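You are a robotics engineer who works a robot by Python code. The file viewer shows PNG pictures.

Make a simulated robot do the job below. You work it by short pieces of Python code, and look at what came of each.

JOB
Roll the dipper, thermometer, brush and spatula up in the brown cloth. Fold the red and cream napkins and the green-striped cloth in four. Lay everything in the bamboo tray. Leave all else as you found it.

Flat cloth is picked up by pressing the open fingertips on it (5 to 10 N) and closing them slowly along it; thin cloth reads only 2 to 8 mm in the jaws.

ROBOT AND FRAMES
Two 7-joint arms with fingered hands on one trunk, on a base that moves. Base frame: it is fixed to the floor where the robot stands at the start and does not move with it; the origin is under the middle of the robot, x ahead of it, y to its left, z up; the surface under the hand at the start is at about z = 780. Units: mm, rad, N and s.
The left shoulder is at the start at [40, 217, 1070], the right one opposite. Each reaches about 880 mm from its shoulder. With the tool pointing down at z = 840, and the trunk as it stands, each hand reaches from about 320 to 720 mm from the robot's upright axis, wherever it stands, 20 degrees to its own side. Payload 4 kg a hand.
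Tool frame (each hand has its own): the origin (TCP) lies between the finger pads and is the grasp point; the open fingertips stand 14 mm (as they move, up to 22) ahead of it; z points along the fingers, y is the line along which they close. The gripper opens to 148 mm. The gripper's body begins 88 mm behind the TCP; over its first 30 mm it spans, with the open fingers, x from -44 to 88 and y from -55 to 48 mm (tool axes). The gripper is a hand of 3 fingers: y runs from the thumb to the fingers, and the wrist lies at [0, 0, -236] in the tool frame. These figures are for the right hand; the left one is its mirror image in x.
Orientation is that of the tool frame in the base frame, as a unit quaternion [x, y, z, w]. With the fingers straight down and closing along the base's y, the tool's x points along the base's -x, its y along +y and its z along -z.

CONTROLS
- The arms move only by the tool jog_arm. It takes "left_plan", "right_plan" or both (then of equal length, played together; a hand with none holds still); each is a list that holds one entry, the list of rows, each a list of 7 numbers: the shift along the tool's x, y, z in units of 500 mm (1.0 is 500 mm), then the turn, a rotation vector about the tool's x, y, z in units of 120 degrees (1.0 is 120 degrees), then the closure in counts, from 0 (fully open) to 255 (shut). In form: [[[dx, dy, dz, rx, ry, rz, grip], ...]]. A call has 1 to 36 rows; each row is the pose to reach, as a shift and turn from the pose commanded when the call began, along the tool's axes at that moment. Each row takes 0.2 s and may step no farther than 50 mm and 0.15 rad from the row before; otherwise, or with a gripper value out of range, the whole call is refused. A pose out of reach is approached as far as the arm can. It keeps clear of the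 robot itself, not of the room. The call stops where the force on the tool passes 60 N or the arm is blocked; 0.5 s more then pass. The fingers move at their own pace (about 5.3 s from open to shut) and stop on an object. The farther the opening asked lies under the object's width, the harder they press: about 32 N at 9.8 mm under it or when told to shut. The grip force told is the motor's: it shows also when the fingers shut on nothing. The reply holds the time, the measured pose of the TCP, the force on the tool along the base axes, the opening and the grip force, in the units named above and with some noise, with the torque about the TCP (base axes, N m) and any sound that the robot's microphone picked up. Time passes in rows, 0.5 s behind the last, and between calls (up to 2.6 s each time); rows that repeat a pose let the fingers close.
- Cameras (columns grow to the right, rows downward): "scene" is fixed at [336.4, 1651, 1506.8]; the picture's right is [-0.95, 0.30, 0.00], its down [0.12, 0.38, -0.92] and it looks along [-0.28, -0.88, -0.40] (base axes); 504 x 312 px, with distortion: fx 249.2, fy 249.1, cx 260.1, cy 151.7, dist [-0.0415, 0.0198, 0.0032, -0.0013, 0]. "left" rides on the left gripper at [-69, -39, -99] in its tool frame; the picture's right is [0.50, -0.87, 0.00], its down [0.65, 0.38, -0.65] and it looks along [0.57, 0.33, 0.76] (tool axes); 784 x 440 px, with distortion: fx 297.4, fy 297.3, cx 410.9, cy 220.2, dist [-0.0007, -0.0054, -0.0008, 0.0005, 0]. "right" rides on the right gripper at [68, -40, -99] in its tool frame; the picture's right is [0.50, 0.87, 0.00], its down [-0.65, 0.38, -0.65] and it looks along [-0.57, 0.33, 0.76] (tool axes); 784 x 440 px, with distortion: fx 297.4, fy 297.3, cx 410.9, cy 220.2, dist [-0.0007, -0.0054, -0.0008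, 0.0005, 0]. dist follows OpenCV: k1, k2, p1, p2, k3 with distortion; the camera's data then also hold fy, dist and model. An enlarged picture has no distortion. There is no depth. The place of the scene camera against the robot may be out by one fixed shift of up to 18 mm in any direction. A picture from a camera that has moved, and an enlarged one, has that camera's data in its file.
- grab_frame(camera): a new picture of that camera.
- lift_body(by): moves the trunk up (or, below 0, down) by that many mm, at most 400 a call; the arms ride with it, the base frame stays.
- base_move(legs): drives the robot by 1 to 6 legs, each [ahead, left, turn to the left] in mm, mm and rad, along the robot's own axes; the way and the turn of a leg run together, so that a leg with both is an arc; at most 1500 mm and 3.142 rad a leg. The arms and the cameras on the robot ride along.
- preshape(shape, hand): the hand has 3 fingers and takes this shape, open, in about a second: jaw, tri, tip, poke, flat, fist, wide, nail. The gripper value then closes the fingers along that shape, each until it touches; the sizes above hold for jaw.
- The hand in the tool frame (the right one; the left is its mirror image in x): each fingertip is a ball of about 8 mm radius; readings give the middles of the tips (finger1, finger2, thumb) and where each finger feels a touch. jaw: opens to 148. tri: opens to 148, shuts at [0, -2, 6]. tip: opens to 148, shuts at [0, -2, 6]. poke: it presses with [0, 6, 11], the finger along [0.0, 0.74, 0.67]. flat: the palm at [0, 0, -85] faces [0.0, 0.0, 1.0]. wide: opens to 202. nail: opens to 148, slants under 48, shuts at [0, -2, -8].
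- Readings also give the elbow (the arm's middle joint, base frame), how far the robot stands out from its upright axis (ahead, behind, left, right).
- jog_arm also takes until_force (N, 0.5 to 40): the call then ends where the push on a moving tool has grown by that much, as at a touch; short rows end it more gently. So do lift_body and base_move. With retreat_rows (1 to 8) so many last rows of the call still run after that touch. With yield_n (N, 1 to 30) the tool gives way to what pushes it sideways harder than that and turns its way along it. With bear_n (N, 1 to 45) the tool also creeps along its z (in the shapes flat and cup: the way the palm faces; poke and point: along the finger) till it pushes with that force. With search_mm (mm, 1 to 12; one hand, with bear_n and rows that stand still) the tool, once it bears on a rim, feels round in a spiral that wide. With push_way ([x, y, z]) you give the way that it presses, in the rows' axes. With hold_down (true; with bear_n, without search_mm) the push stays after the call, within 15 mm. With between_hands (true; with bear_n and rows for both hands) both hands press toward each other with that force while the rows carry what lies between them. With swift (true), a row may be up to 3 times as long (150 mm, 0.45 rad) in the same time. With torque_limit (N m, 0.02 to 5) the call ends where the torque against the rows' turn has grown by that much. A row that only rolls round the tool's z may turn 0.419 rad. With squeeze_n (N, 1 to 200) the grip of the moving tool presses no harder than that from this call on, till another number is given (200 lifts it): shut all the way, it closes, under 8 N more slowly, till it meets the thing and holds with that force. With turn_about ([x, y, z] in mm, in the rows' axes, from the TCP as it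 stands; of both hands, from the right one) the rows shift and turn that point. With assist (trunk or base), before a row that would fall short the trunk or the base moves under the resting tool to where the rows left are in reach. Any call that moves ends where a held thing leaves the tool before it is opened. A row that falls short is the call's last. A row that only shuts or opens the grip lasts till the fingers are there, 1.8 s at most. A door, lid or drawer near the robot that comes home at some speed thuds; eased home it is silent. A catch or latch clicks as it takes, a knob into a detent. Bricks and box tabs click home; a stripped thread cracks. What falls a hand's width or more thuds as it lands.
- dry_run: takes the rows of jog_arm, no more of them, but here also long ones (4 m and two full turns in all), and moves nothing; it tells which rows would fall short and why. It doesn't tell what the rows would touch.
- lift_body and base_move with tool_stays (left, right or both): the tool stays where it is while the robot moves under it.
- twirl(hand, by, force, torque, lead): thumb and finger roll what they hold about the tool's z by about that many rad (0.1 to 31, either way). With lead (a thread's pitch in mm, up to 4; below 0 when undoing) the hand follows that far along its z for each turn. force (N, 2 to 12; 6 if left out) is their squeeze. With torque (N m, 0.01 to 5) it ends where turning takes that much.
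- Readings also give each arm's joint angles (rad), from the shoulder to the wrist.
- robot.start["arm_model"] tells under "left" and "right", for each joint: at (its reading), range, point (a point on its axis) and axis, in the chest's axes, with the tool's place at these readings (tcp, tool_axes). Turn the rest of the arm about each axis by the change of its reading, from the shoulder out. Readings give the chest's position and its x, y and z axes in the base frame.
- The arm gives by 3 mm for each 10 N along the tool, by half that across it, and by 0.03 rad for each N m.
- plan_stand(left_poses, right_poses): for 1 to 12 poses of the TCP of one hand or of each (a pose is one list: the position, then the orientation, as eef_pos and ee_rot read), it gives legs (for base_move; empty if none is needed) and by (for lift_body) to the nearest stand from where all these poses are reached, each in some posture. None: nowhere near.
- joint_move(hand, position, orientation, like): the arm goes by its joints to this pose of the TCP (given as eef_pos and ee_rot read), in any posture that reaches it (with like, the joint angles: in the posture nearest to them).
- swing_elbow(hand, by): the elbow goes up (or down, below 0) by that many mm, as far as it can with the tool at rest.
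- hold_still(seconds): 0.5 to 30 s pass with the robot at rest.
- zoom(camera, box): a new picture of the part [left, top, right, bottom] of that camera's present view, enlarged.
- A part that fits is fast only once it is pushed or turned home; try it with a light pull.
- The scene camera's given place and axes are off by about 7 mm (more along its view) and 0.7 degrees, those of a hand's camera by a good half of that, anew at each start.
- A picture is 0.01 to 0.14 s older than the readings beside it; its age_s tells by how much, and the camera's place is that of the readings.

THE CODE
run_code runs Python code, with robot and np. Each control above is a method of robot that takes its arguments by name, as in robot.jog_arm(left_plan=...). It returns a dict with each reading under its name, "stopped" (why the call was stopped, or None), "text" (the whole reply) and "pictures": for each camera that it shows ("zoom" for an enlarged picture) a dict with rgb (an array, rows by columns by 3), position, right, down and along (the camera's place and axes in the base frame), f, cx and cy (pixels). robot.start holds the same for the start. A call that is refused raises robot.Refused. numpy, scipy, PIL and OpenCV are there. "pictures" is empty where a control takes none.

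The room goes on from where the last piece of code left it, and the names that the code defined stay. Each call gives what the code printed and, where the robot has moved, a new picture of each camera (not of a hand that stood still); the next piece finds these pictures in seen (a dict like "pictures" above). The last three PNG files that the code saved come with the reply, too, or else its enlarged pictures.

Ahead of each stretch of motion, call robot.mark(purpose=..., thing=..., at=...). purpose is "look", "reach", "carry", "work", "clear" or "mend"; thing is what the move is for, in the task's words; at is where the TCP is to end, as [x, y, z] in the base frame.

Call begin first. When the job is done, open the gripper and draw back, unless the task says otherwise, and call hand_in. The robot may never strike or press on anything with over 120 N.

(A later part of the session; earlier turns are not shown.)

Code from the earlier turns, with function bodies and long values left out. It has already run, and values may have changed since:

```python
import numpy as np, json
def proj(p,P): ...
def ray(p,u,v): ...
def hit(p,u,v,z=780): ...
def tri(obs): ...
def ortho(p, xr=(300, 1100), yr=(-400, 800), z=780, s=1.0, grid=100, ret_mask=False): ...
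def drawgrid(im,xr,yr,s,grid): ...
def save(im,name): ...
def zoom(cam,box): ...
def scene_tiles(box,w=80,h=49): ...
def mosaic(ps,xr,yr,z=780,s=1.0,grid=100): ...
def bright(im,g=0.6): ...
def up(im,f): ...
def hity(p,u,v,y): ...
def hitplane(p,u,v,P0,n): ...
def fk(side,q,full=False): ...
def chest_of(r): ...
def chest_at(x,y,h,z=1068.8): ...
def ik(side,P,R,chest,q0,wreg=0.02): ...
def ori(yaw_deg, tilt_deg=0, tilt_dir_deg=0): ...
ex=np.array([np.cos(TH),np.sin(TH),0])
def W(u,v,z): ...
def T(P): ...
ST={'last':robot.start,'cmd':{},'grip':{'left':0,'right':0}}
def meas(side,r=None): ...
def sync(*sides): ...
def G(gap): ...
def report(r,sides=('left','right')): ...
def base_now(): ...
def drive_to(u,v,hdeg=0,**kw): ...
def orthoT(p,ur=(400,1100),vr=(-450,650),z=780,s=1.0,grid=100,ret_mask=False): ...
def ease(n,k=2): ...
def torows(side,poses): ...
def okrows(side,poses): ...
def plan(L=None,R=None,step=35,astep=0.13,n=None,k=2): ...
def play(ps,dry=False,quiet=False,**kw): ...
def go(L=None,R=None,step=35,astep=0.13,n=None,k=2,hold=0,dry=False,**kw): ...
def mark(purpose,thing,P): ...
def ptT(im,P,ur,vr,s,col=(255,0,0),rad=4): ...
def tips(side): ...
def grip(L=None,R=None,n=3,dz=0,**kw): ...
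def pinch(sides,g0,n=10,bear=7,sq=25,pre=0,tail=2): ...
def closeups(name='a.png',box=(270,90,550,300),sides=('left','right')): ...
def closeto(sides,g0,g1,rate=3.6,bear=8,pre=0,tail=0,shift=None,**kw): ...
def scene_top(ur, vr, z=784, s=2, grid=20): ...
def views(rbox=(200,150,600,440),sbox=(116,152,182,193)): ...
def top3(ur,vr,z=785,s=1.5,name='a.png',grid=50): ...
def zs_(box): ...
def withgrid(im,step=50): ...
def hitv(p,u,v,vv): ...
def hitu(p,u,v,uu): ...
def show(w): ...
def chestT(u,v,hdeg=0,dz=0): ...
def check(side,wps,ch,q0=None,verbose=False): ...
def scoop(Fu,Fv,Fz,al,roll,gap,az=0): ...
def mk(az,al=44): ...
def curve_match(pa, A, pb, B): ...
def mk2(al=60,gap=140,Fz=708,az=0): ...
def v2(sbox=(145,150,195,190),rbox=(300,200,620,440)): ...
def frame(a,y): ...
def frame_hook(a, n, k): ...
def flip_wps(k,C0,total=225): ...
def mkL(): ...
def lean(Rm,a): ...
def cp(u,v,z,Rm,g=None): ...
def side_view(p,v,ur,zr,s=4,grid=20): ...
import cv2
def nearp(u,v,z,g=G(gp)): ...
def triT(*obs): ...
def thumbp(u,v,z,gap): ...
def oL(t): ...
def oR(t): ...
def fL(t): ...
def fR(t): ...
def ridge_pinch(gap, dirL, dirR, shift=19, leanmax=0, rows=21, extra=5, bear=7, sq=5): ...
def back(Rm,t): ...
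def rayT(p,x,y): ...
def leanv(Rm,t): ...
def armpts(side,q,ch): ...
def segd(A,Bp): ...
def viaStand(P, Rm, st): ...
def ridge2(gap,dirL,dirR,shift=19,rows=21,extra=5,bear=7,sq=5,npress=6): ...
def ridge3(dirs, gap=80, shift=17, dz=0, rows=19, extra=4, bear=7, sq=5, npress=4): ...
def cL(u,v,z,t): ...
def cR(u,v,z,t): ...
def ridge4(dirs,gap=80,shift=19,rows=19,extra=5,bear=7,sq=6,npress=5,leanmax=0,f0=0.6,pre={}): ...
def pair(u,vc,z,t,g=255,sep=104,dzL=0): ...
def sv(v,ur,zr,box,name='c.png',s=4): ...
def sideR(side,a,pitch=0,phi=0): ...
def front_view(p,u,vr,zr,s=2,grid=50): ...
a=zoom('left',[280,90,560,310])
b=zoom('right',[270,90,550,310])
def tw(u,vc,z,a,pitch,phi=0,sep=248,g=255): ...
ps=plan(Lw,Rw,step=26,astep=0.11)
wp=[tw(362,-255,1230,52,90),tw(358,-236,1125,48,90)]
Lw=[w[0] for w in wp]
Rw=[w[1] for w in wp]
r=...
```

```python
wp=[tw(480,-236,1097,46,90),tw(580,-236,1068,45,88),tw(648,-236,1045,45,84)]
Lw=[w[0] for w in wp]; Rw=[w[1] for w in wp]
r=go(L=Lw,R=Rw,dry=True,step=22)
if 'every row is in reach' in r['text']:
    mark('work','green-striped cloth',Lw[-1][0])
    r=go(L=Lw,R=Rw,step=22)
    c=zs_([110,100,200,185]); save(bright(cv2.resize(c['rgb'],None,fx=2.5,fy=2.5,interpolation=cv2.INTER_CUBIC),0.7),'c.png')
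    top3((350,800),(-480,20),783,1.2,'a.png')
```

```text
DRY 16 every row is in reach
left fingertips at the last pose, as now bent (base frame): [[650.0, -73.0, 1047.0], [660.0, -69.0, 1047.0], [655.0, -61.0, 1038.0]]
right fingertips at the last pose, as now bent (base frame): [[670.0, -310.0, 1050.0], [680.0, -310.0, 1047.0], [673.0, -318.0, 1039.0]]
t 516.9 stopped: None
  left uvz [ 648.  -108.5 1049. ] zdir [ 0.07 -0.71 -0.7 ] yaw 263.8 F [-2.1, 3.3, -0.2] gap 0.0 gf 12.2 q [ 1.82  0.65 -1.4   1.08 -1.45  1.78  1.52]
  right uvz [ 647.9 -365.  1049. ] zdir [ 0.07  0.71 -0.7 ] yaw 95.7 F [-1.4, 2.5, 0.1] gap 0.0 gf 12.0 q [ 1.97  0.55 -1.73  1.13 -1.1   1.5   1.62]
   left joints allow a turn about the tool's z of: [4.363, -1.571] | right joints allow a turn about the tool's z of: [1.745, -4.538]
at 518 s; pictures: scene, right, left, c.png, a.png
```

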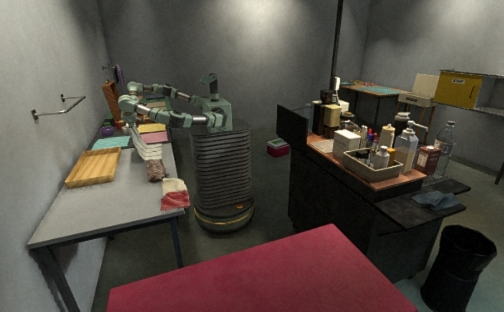

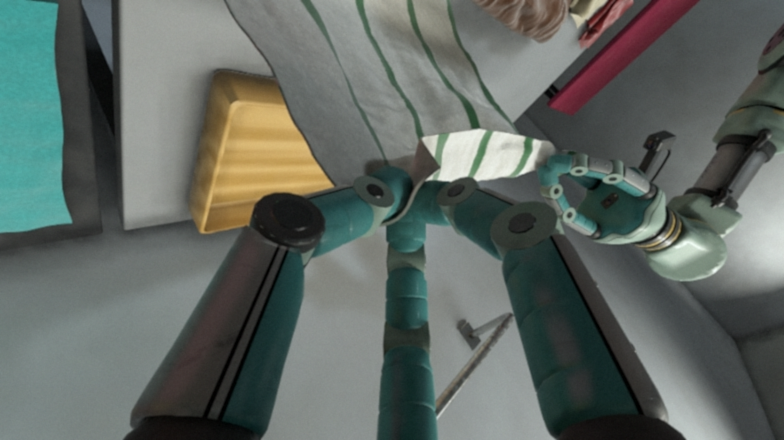

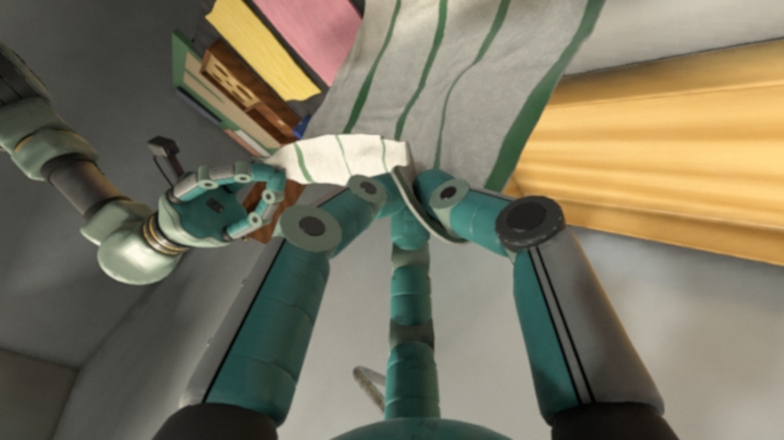

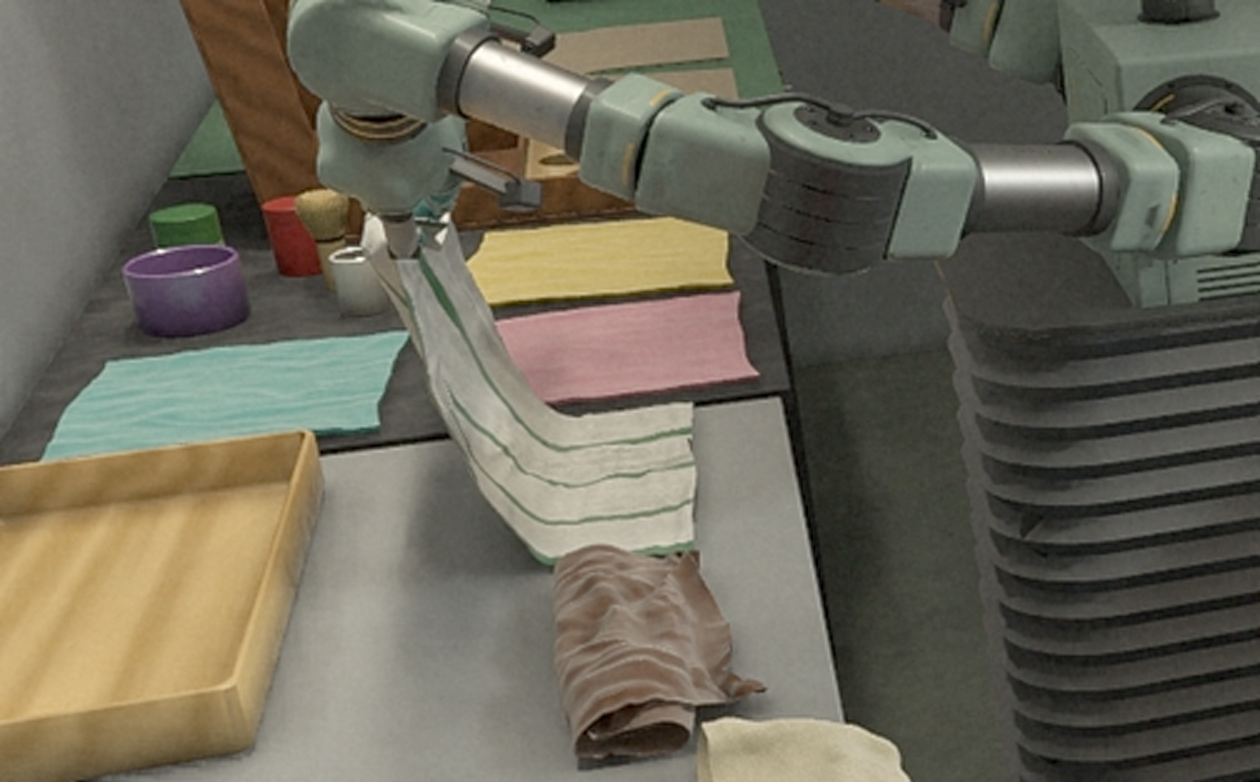

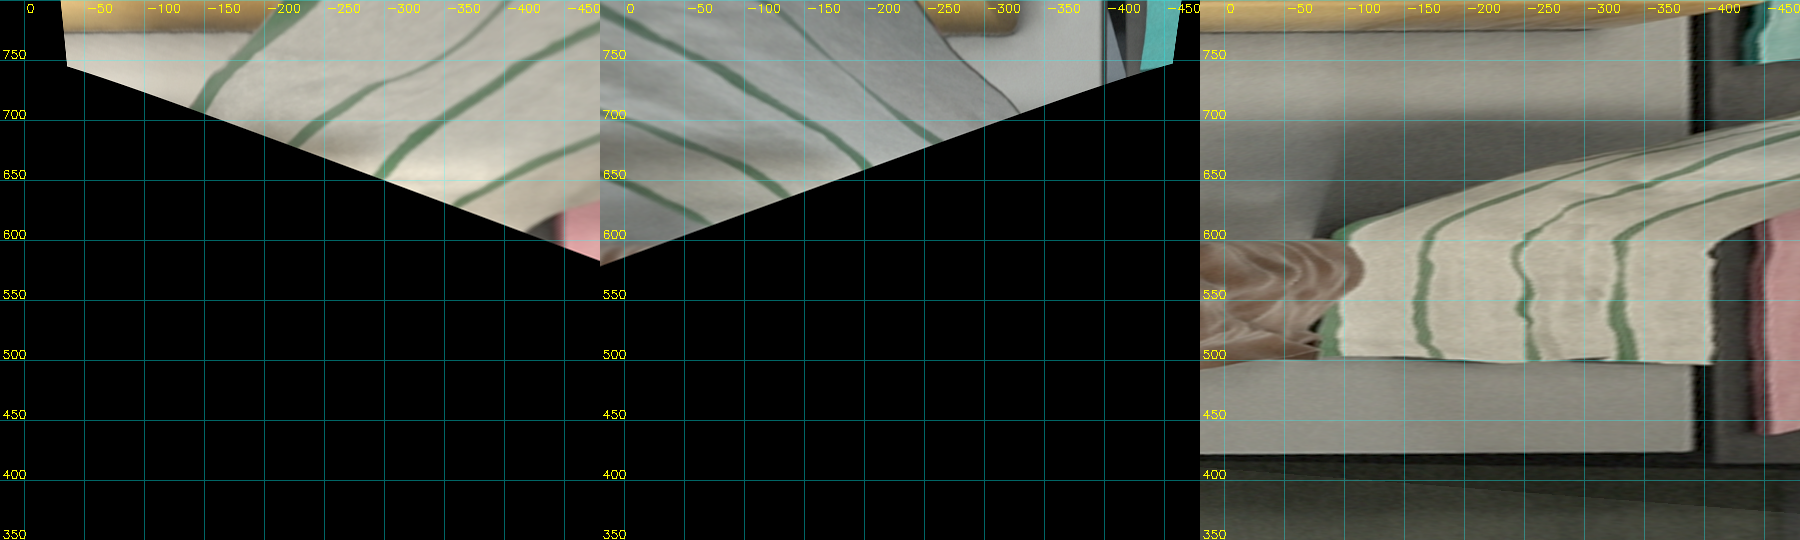

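```python
wp=[tw(652,-236,985,44,84),tw(628,-236,925,40,84),tw(585,-236,880,34,85),tw(545,-236,852,28,86)]
Lw=[w[0] for w in wp]; Rw=[w[1] for w in wp]
r=go(L=Lw,R=Rw,dry=True,step=18)
if 'every row is in reach' in r['text']:
    mark('work','green-striped cloth',W(519,-112,825))
    r=go(L=Lw,R=Rw,step=18)
    c=zs_([115,120,190,180]); save(bright(cv2.resize(c['rgb'],None,fx=2.5,fy=2.5,interpolation=cv2.INTER_CUBIC),0.7),'c.png')
    top3((400,780),(-460,0),783,1.35,'a.png')
```

```text
DRY 16 every row is in reach
left fingertips at the last pose, as now bent (base frame): [[547.0, -81.0, 852.0], [557.0, -78.0, 853.0], [552.0, -67.0, 847.0]]
right fingertips at the last pose, as now bent (base frame): [[568.0, -315.0, 856.0], [577.0, -317.0, 853.0], [570.0, -326.0, 848.0]]
t 521.5 stopped: None
  left uvz [ 544.7 -110.3  857.1] zdir [ 0.06 -0.47 -0.88] yaw 267.8 F [-1.1, 1.6, 0.3] gap 0.0 gf 11.9 q [ 1.59  0.87 -1.49  1.81 -1.71  1.45  2.04]
  right uvz [ 544.8 -363.3  857.4] zdir [ 0.06  0.47 -0.88] yaw 92.1 F [0.0, 0.6, -0.4] gap 0.0 gf 11.7 q [ 1.92  0.68 -1.98  1.82 -1.39  1.03  2.22]
   left joints allow a turn about the tool's z of: [5.061, -0.873] | right joints allow a turn about the tool's z of: [1.222, -5.236]
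at 522 s; pictures: scene, right, left, c.png, a.png
```

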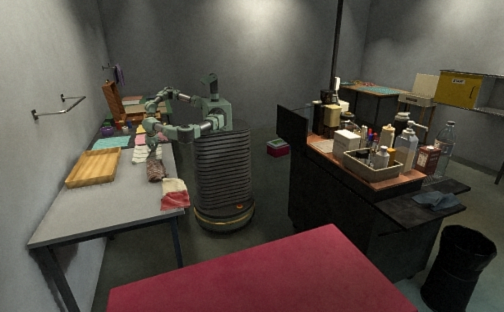

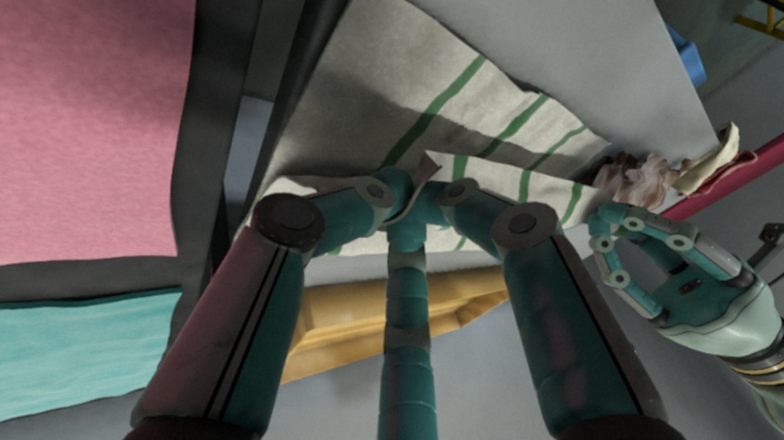

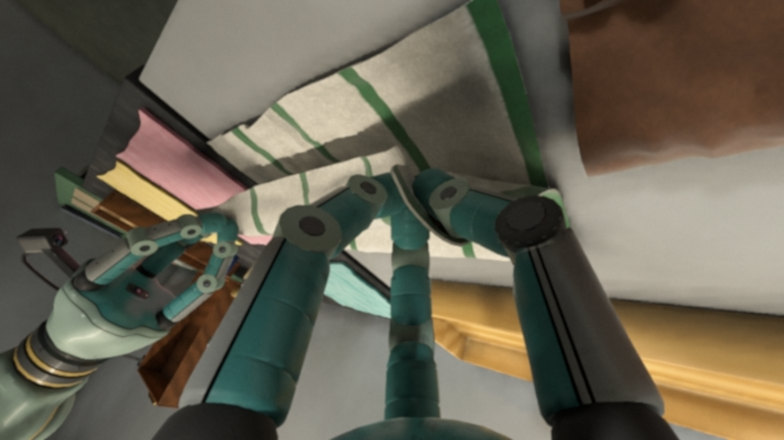

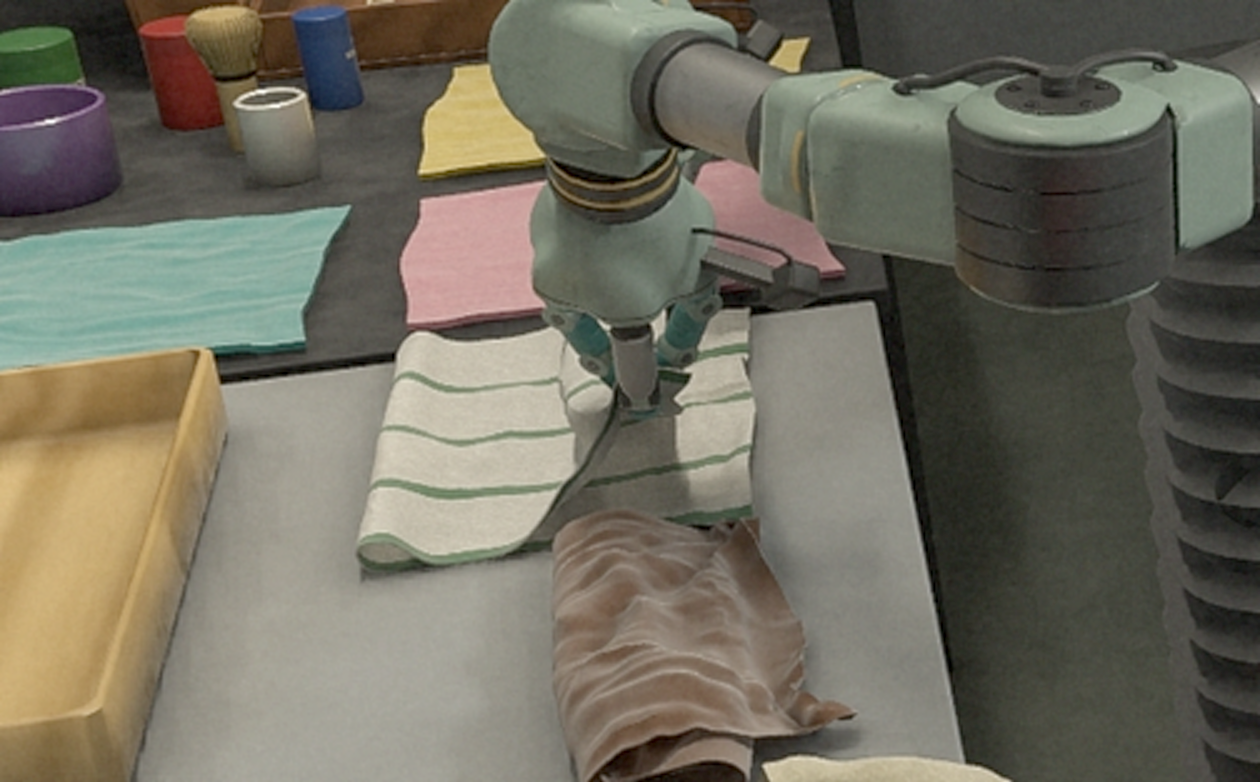

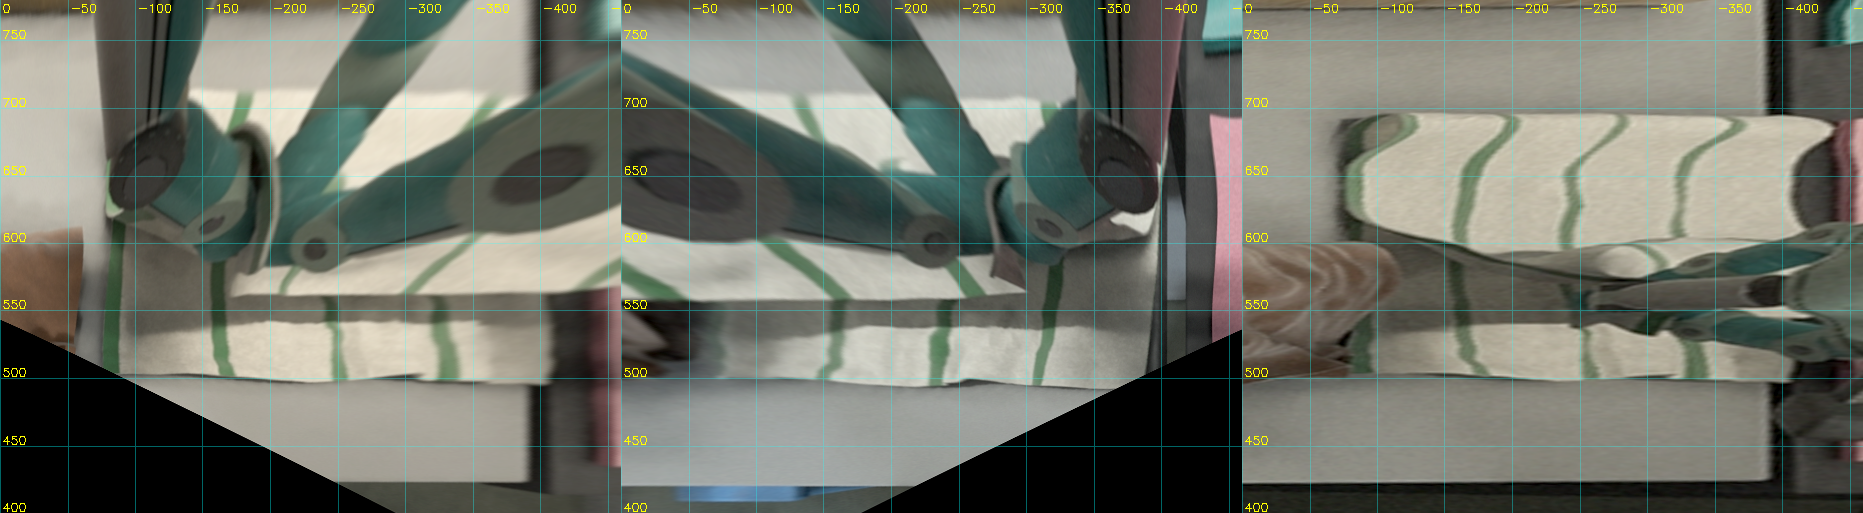

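```python
RaL=sideR('left',25,88); RaR=sideR('right',25,88)
r=go(L=[cp(530,-111,836,RaL,255),cp(520,-109,821,RaL,255)],R=[cp(526,-361,833,RaR,255),cp(513,-361,815,RaR,255)],step=14,quiet=True)
mark('clear','green-striped cloth',W(478,-100,860))
r=go(L=[cp(520,-109,821,RaL,G(22)),cp(517,-108,821,RaL,G(42)),cp(482,-101,822,RaL,G(48)),cp(470,-98,860,RaL,G(55))],
     R=[cp(513,-361,815,RaR,G(22)),cp(510,-362,816,RaR,G(42)),cp(475,-369,818,RaR,G(48)),cp(463,-372,860,RaR,G(55))],step=16)
c=zs_([115,120,190,180]); save(bright(cv2.resize(c['rgb'],None,fx=2.5,fy=2.5,interpolation=cv2.INTER_CUBIC),0.7),'c.png')
top3((400,780),(-460,0),785,1.35,'a.png')
```

```text
t 527.8 stopped: None
  left uvz [469.7 -96.8 865.2] zdir [ 0.03 -0.43 -0.9 ] yaw 269.1 F [-1.4, 1.8, -0.2] gap 55.2 gf 0.0 q [ 1.64  0.99 -1.5   2.08 -1.74  1.49  2.21]
  right uvz [ 463.  -375.2  864.9] zdir [ 0.03  0.42 -0.9 ] yaw 91.0 F [-0.6, 0.3, -1.0] gap 54.3 gf 0.1 q [ 2.04  0.76 -2.04  2.12 -1.48  1.01  2.46]
   left joints allow a turn about the tool's z of: [5.236, -0.873] | right joints allow a turn about the tool's z of: [0.524, -5.411]
at 528 s; pictures: scene, right, left, c.png, a.png
```

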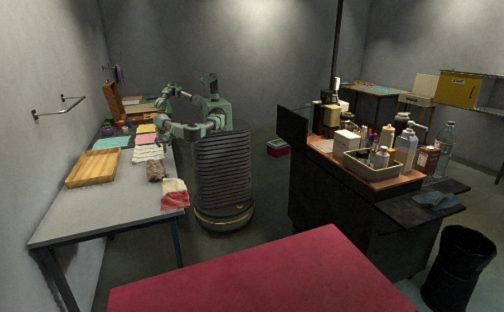

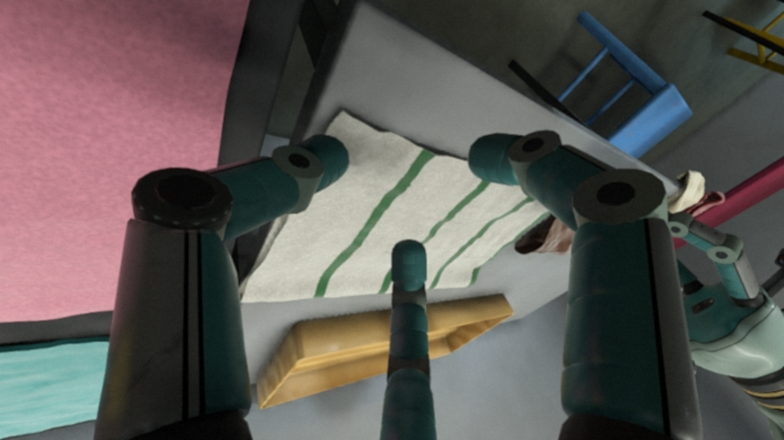

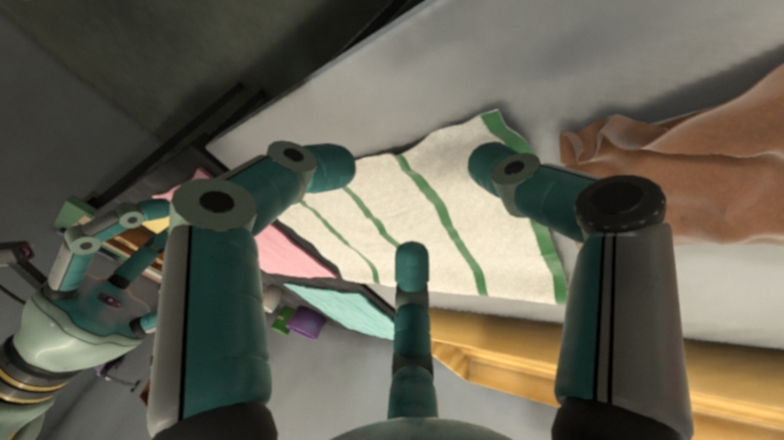

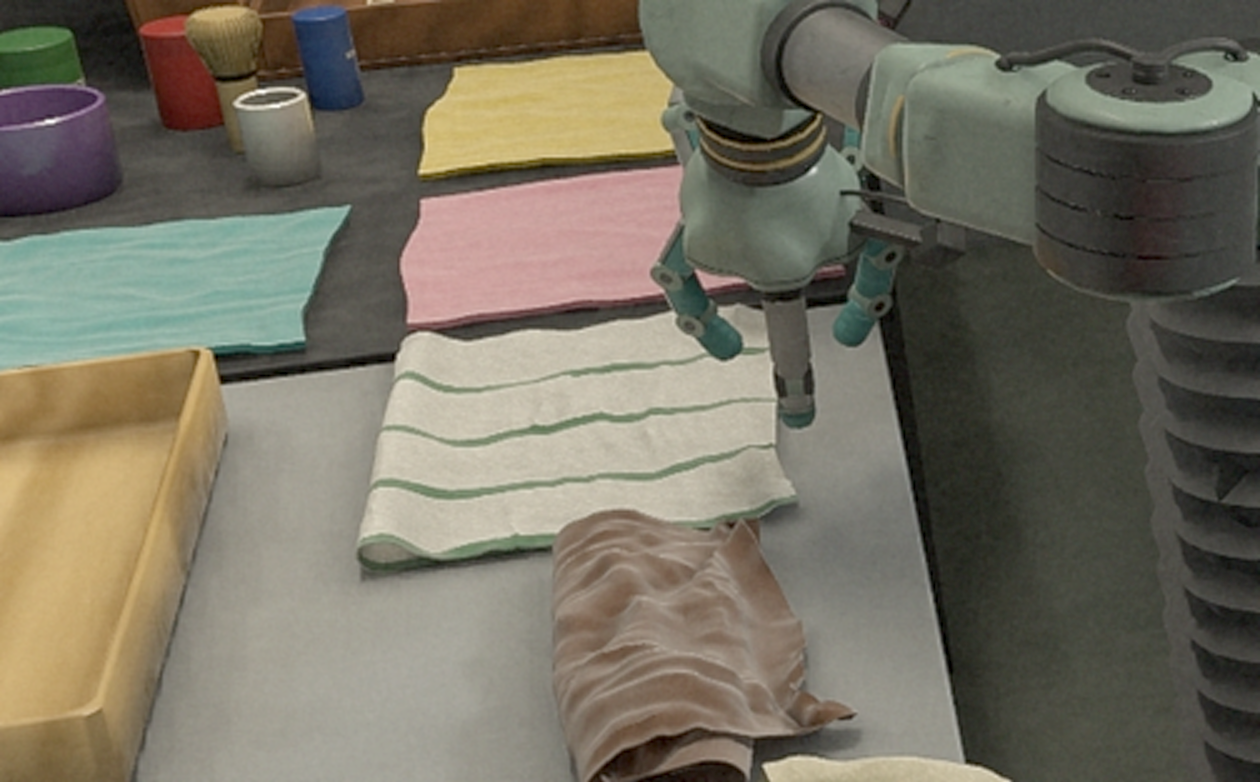

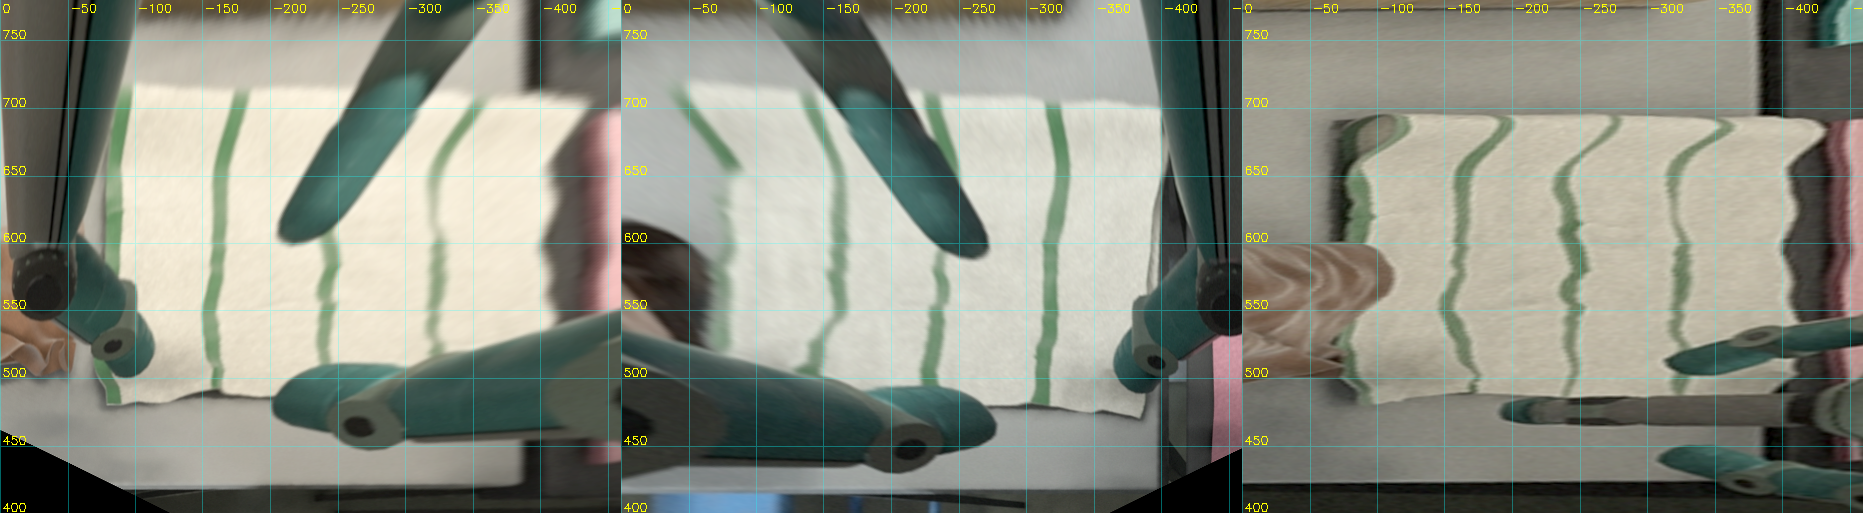

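```python
stG=(150,-205,0)
PL,RL_=viaStand(W(700,-222,875),ori(60),stG); PR,RR_=viaStand(W(484,-242,875),ori(120),stG)
Lw=[(W(500,-130,900),ori(205,12,270),G(62)),(W(550,-205,900),ori(132,4,270),G(72)),(PL,RL_,G(80))]
Rw=[(W(420,-350,890),ori(105,12,90),G(68)),(PR,RR_,G(80))]
ps=plan(Lw,Rw,astep=0.14)
r=play(ps,dry=True)
if 'every row is in reach' in r['text']:
    mark('reach','green-striped cloth',W(696,-232,800))
    r=play(ps)
    r=drive_to(*stG)
    top3((400,780),(-460,0),785,1.35,'a.png')
```

```text
DRY 29 left hand would fall short: row 25, 26, 27, 28, 29 (row 25: joint 5, 7 at its end (1 is at the shoulder); short by 4.0 mm and 1.885 rad; another posture of the arm reaches the last pose; with assist the robot looks for a place from which the rows are in reach)
left fingertips at the last pose, as now bent (base frame): [[643.0, -244.0, 869.0], [590.0, -218.0, 869.0], [593.0, -280.0, 869.0]]
right fingertips at the last pose, as now bent (base frame): [[359.0, -284.0, 869.0], [410.0, -249.0, 869.0], [415.0, -311.0, 869.0]]
at 528 s; pictures: scene
```

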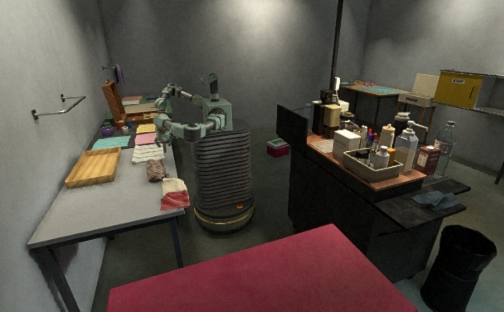

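```python
res=[check(s,ps[s][::2]+[ps[s][-1]],chest_of(ST['last']),verbose=s=='left') for s in ps]; print(res)
if all(x[0]<2 and x[1]>0.1 for x in res):
    mark('reach','green-striped cloth',W(696,-232,800))
    r=play(ps)
    r=drive_to(*stG)
    top3((400,780),(-460,0),785,1.35,'a.png')
```

```text
[ 1.65  0.98 -1.51  2.05 -1.73  1.51  2.14] 0.0 0.0 elbow [ 309.  232. 1054.]
   [ 1.7   0.93 -1.54  2.01 -1.73  1.57  1.91] 0.0 0.0 elbow [ 322.  220. 1067.]
   [ 1.76  0.86 -1.57  1.96 -1.73  1.63  1.64] 0.0 0.0 elbow [ 338.  203. 1083.]
   [ 1.81  0.79 -1.61  1.92 -1.74  1.67  1.38] 0.0 0.0 elbow [ 351.  185. 1099.]
   [ 1.85  0.73 -1.65  1.89 -1.76  1.69  1.13] 0.0 0.0 elbow [ 363.  167. 1112.]
   [ 1.87  0.67 -1.68  1.84 -1.76  1.7   0.86] 0.0 0.0 elbow [ 374.  148. 1121.]
   [ 1.88  0.59 -1.71  1.77 -1.75  1.71  0.58] 0.0 0.0 elbow [ 386.  125. 1128.]
   [ 1.89  0.52 -1.73  1.7  -1.75  1.72  0.3 ] 0.0 0.0 elbow [ 397.  101. 1135.]
   [ 1.91  0.44 -1.76  1.63 -1.75  1.72  0.03] 0.0 0.0 elbow [ 406.   75. 1142.]
   [ 1.92  0.37 -1.78  1.57 -1.74  1.72 -0.24] 0.0 0.0 elbow [ 413.   51. 1148.]
   [ 1.92  0.31 -1.8   1.49 -1.73  1.72 -0.54] 0.0 0.0 elbow [ 419.   28. 1149.]
   [ 1.91  0.24 -1.82  1.41 -1.72  1.72 -0.83] 0.0 0.0 elbow [ 424.    3. 1148.]
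   [ 1.9   0.17 -1.84  1.33 -1.71  1.72 -1.12] 0.0 0.0 elbow [ 428.  -22. 1145.]
   [ 1.89  0.1  -1.86  1.25 -1.71  1.72 -1.41] 0.0 0.0 elbow [ 431.  -47. 1141.]
   [ 1.88  0.06 -1.87  1.2  -1.7   1.72 -1.55] 0.0 0.0 elbow [ 432.  -60. 1138.]
   [ 1.88  0.06 -1.87  1.2  -1.7   1.72 -1.55] 0.0 0.0 elbow [ 432.  -60. 1138.]
[(np.float64(0.0), np.float64(0.46)), (np.float64(0.0), np.float64(0.31))]
t 535.2 stopped: None
  left uvz [ 589.7 -290.2  874.8] zdir [-0. -0. -1.] yaw 59.7 F [-0.3, 0.1, 0.5] gap 78.7 gf 0.1 q [ 1.89  0.07 -1.87  1.23 -1.7   1.72 -1.54]
  right uvz [ 374.2 -309.6  874.7] zdir [ 0.    0.01 -1.  ] yaw 119.8 F [0.7, -1.1, -0.9] gap 79.0 gf 0.1 q [ 2.22  0.27 -2.    2.22 -1.5   1.23  2.42]
   left joints allow a turn about the tool's z of: [1.396, -4.887] | right joints allow a turn about the tool's z of: [1.222, -5.411]
base uv [ 150.8 -205.1] head -0.21
t 537.3 stopped: None
  left uvz [ 698.  -224.6  875.1] zdir [-0. -0. -1.] yaw 59.9 F [0.3, -0.1, 0.5] gap 78.7 gf 0.2 q [ 1.89  0.07 -1.87  1.23 -1.7   1.72 -1.54]
  right uvz [ 482.  -244.6  875.1] zdir [ 0.  0. -1.] yaw 119.9 F [-1.1, -0.1, -0.3] gap 79.0 gf 0.2 q [ 2.22  0.27 -2.    2.22 -1.5   1.23  2.42]
at 537 s; pictures: scene, right, left, a.png
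```

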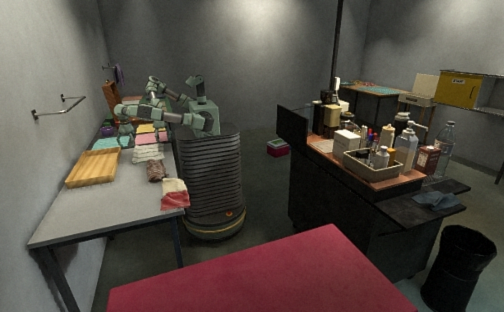

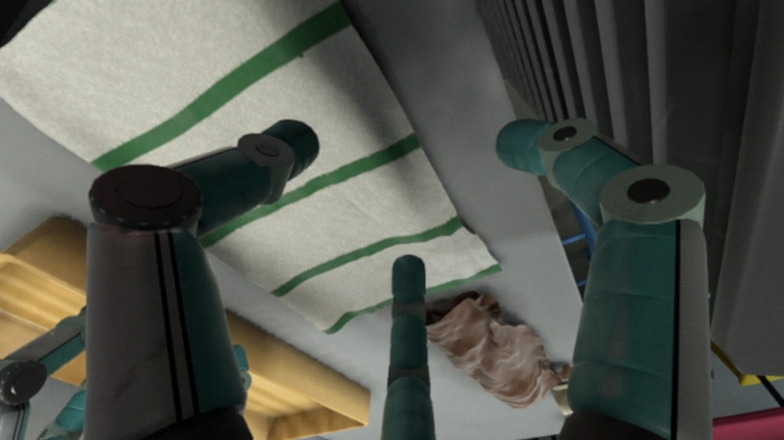

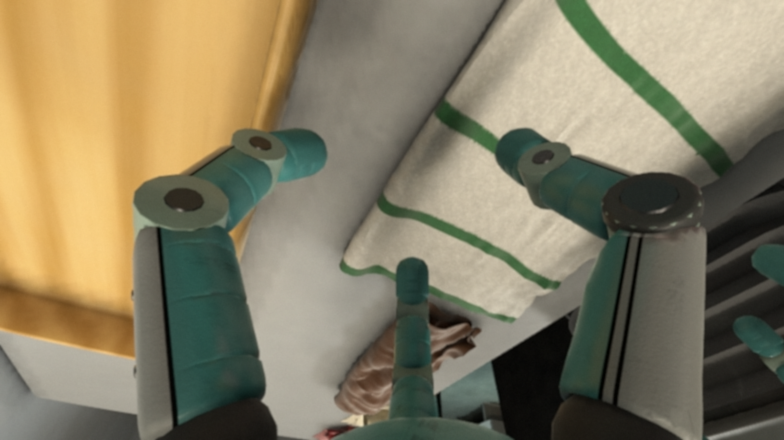

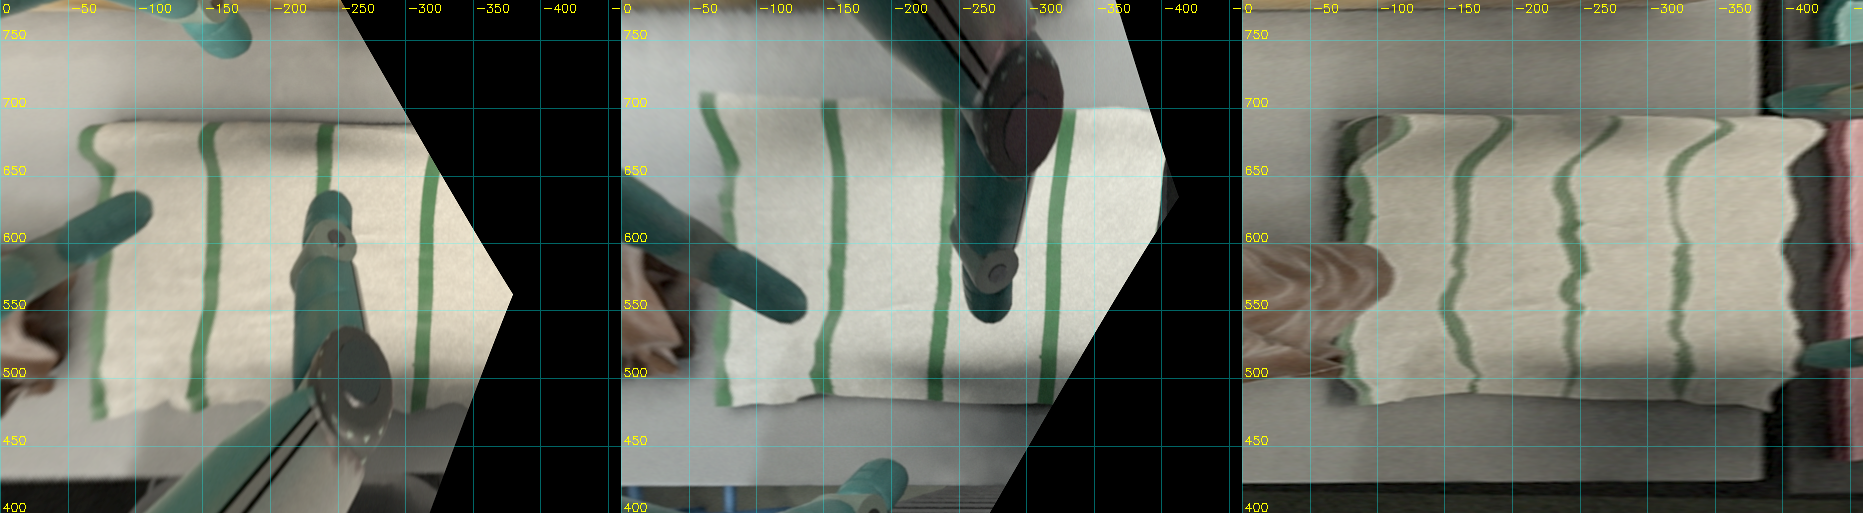

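```python
RgL=ori(59); RgR=ori(119)
r=go(L=[(W(695,-231,835),RgL,G(80)),(W(694,-232.5,802),RgL,G(80))],R=[(W(487,-234,835),RgR,G(80)),(W(489,-229.5,801),RgR,G(80))],step=22)
print([T(t).round(0) for t in tips('left')],[T(t).round(0) for t in tips('right')])
top3((400,780),(-460,0),785,1.35,'a.png')
```

```text
t 538.9 stopped: None
  left uvz [ 694.7 -232.   802. ] zdir [-0.  0. -1.] yaw 59.1 F [-0.3, -0.1, 0.6] gap 78.7 gf 0.1 q [ 1.77  0.06 -1.9   1.26 -1.75  1.6  -1.45]
  right uvz [ 489.3 -229.4  800.5] zdir [-0.  0. -1.] yaw 118.9 F [-1.2, -0.7, -0.5] gap 79.0 gf 0.0 q [ 2.06  0.18 -2.09  2.2  -1.69  1.13  2.6 ]
   left joints allow a turn about the tool's z of: [1.396, -4.887] | right joints allow a turn about the tool's z of: [0.349, -5.585]
[array([ 742., -232.,  797.]), array([ 671., -192.,  796.]), array([ 670., -272.,  796.])] [array([ 442., -228.,  794.]), array([ 514., -189.,  794.]), array([ 513., -271.,  795.])]
at 539 s; pictures: scene, right, left, a.png
```

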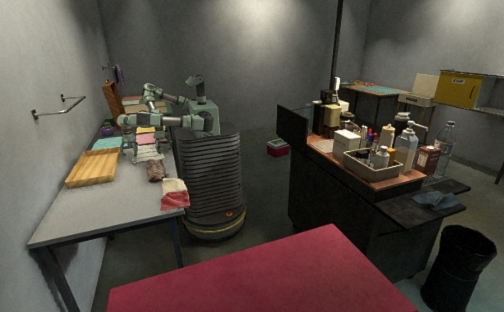

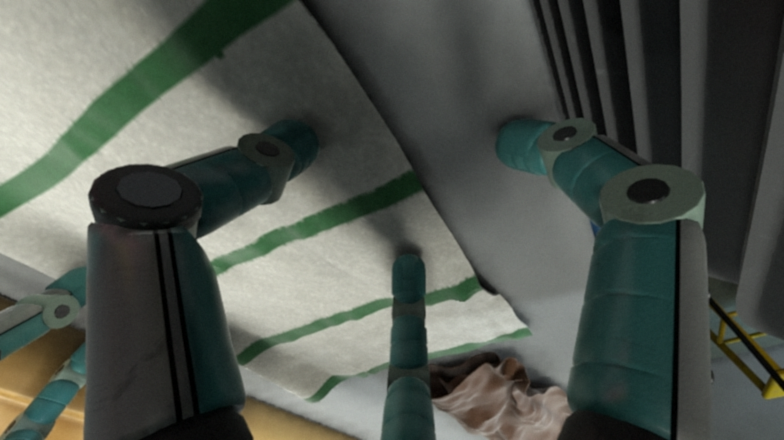

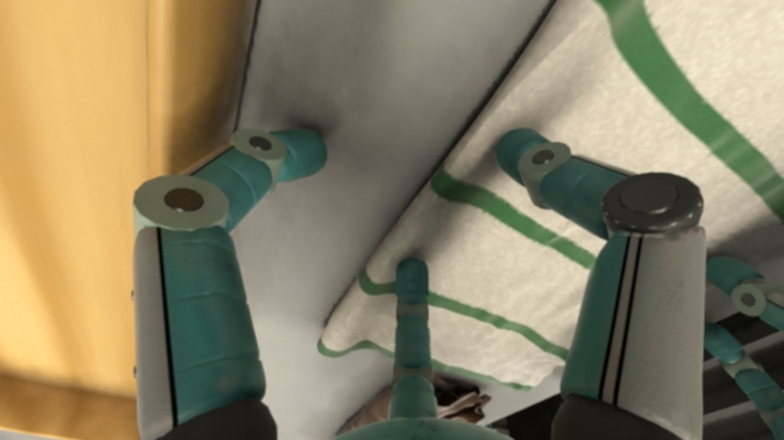

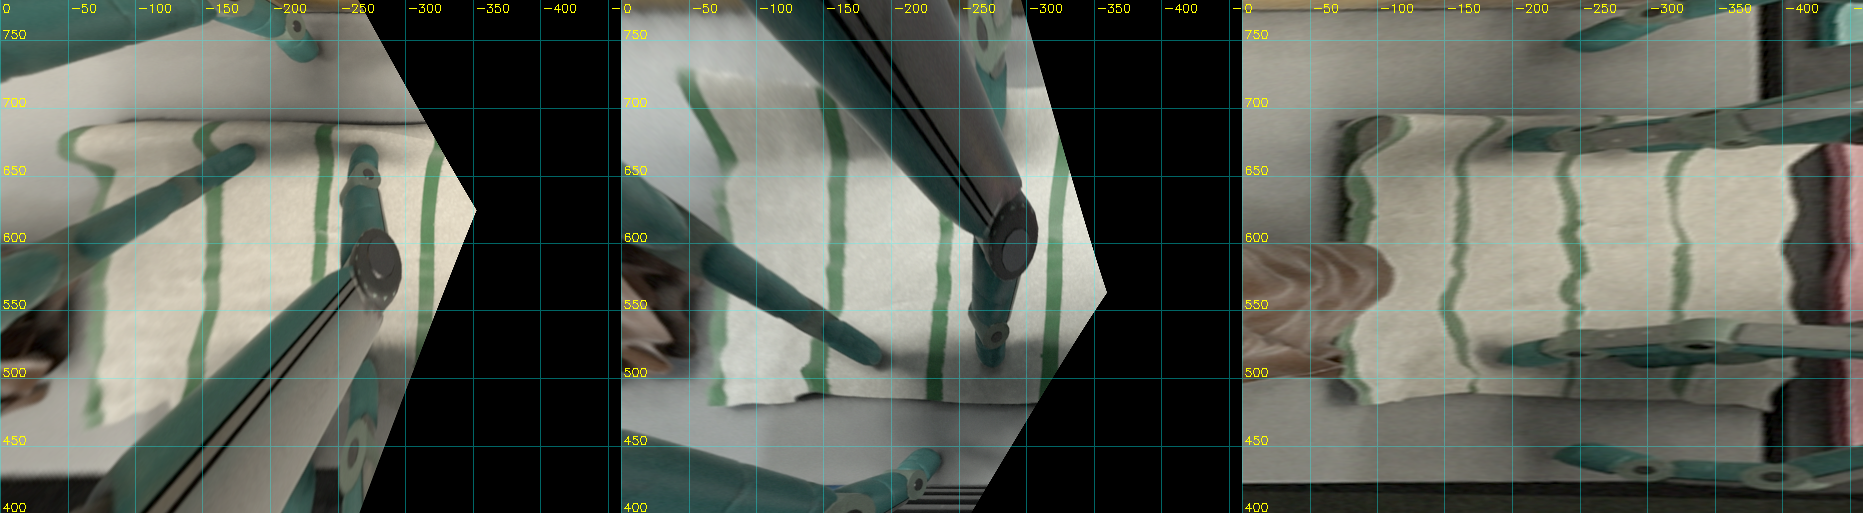

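```python
mark('work','green-striped cloth',W(676,-232,797))
r=ridge4({'left':-ex,'right':ex},shift=19,bear=8,sq=6.5,npress=7)
a=zoom('left',[230,80,610,360]); b=zoom('right',[210,80,590,360])
save(bright(np.hstack([a['rgb'],b['rgb']]),0.65),'b.png')
top3((400,780),(-460,0),785,1.35,'a.png')
```

```text
pressed [(array([ 694.4, -232.7,  795.8]), [0.3, -0.1, 9.2]), (array([ 489.1, -229.4,  796. ]), [-0.9, -1.4, 8.0])]
t 545.7 stopped: None
  left uvz [ 675.5 -232.7  796. ] zdir [ 0.01 -0.   -1.  ] yaw 59.0 F [1.0, 0.0, 7.1] gap 5.0 gf 6.9 q [ 1.77  0.08 -1.89  1.36 -1.78  1.57 -1.35]
  right uvz [ 508.  -228.5  795.8] zdir [ 0.  0. -1.] yaw 118.9 F [-2.6, 1.7, 7.2] gap 13.7 gf 6.8 q [ 2.04  0.18 -2.11  2.14 -1.68  1.13  2.52]
   left_mean force: [0.59, 0.23, 7.04] | left_touch: [[-8.1, 4.7, 16.0], -, -] | right_mean force: [-2.45, 1.52, 6.95] | right_touch: [[-0.3, 1.7, 15.6], -, -] | left joints allow a turn about the tool's z of: [1.571, -4.887] | right joints allow a turn about the tool's z of: [0.524, -5.411]
left [array([ 686., -232.,  789.]), array([ 669., -222.,  791.]), array([ 671., -242.,  790.])]
right [array([ 506., -231.,  790.]), array([ 517., -221.,  791.]), array([ 517., -245.,  792.])]
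at 546 s; pictures: scene, right, left, b.png, a.png
```

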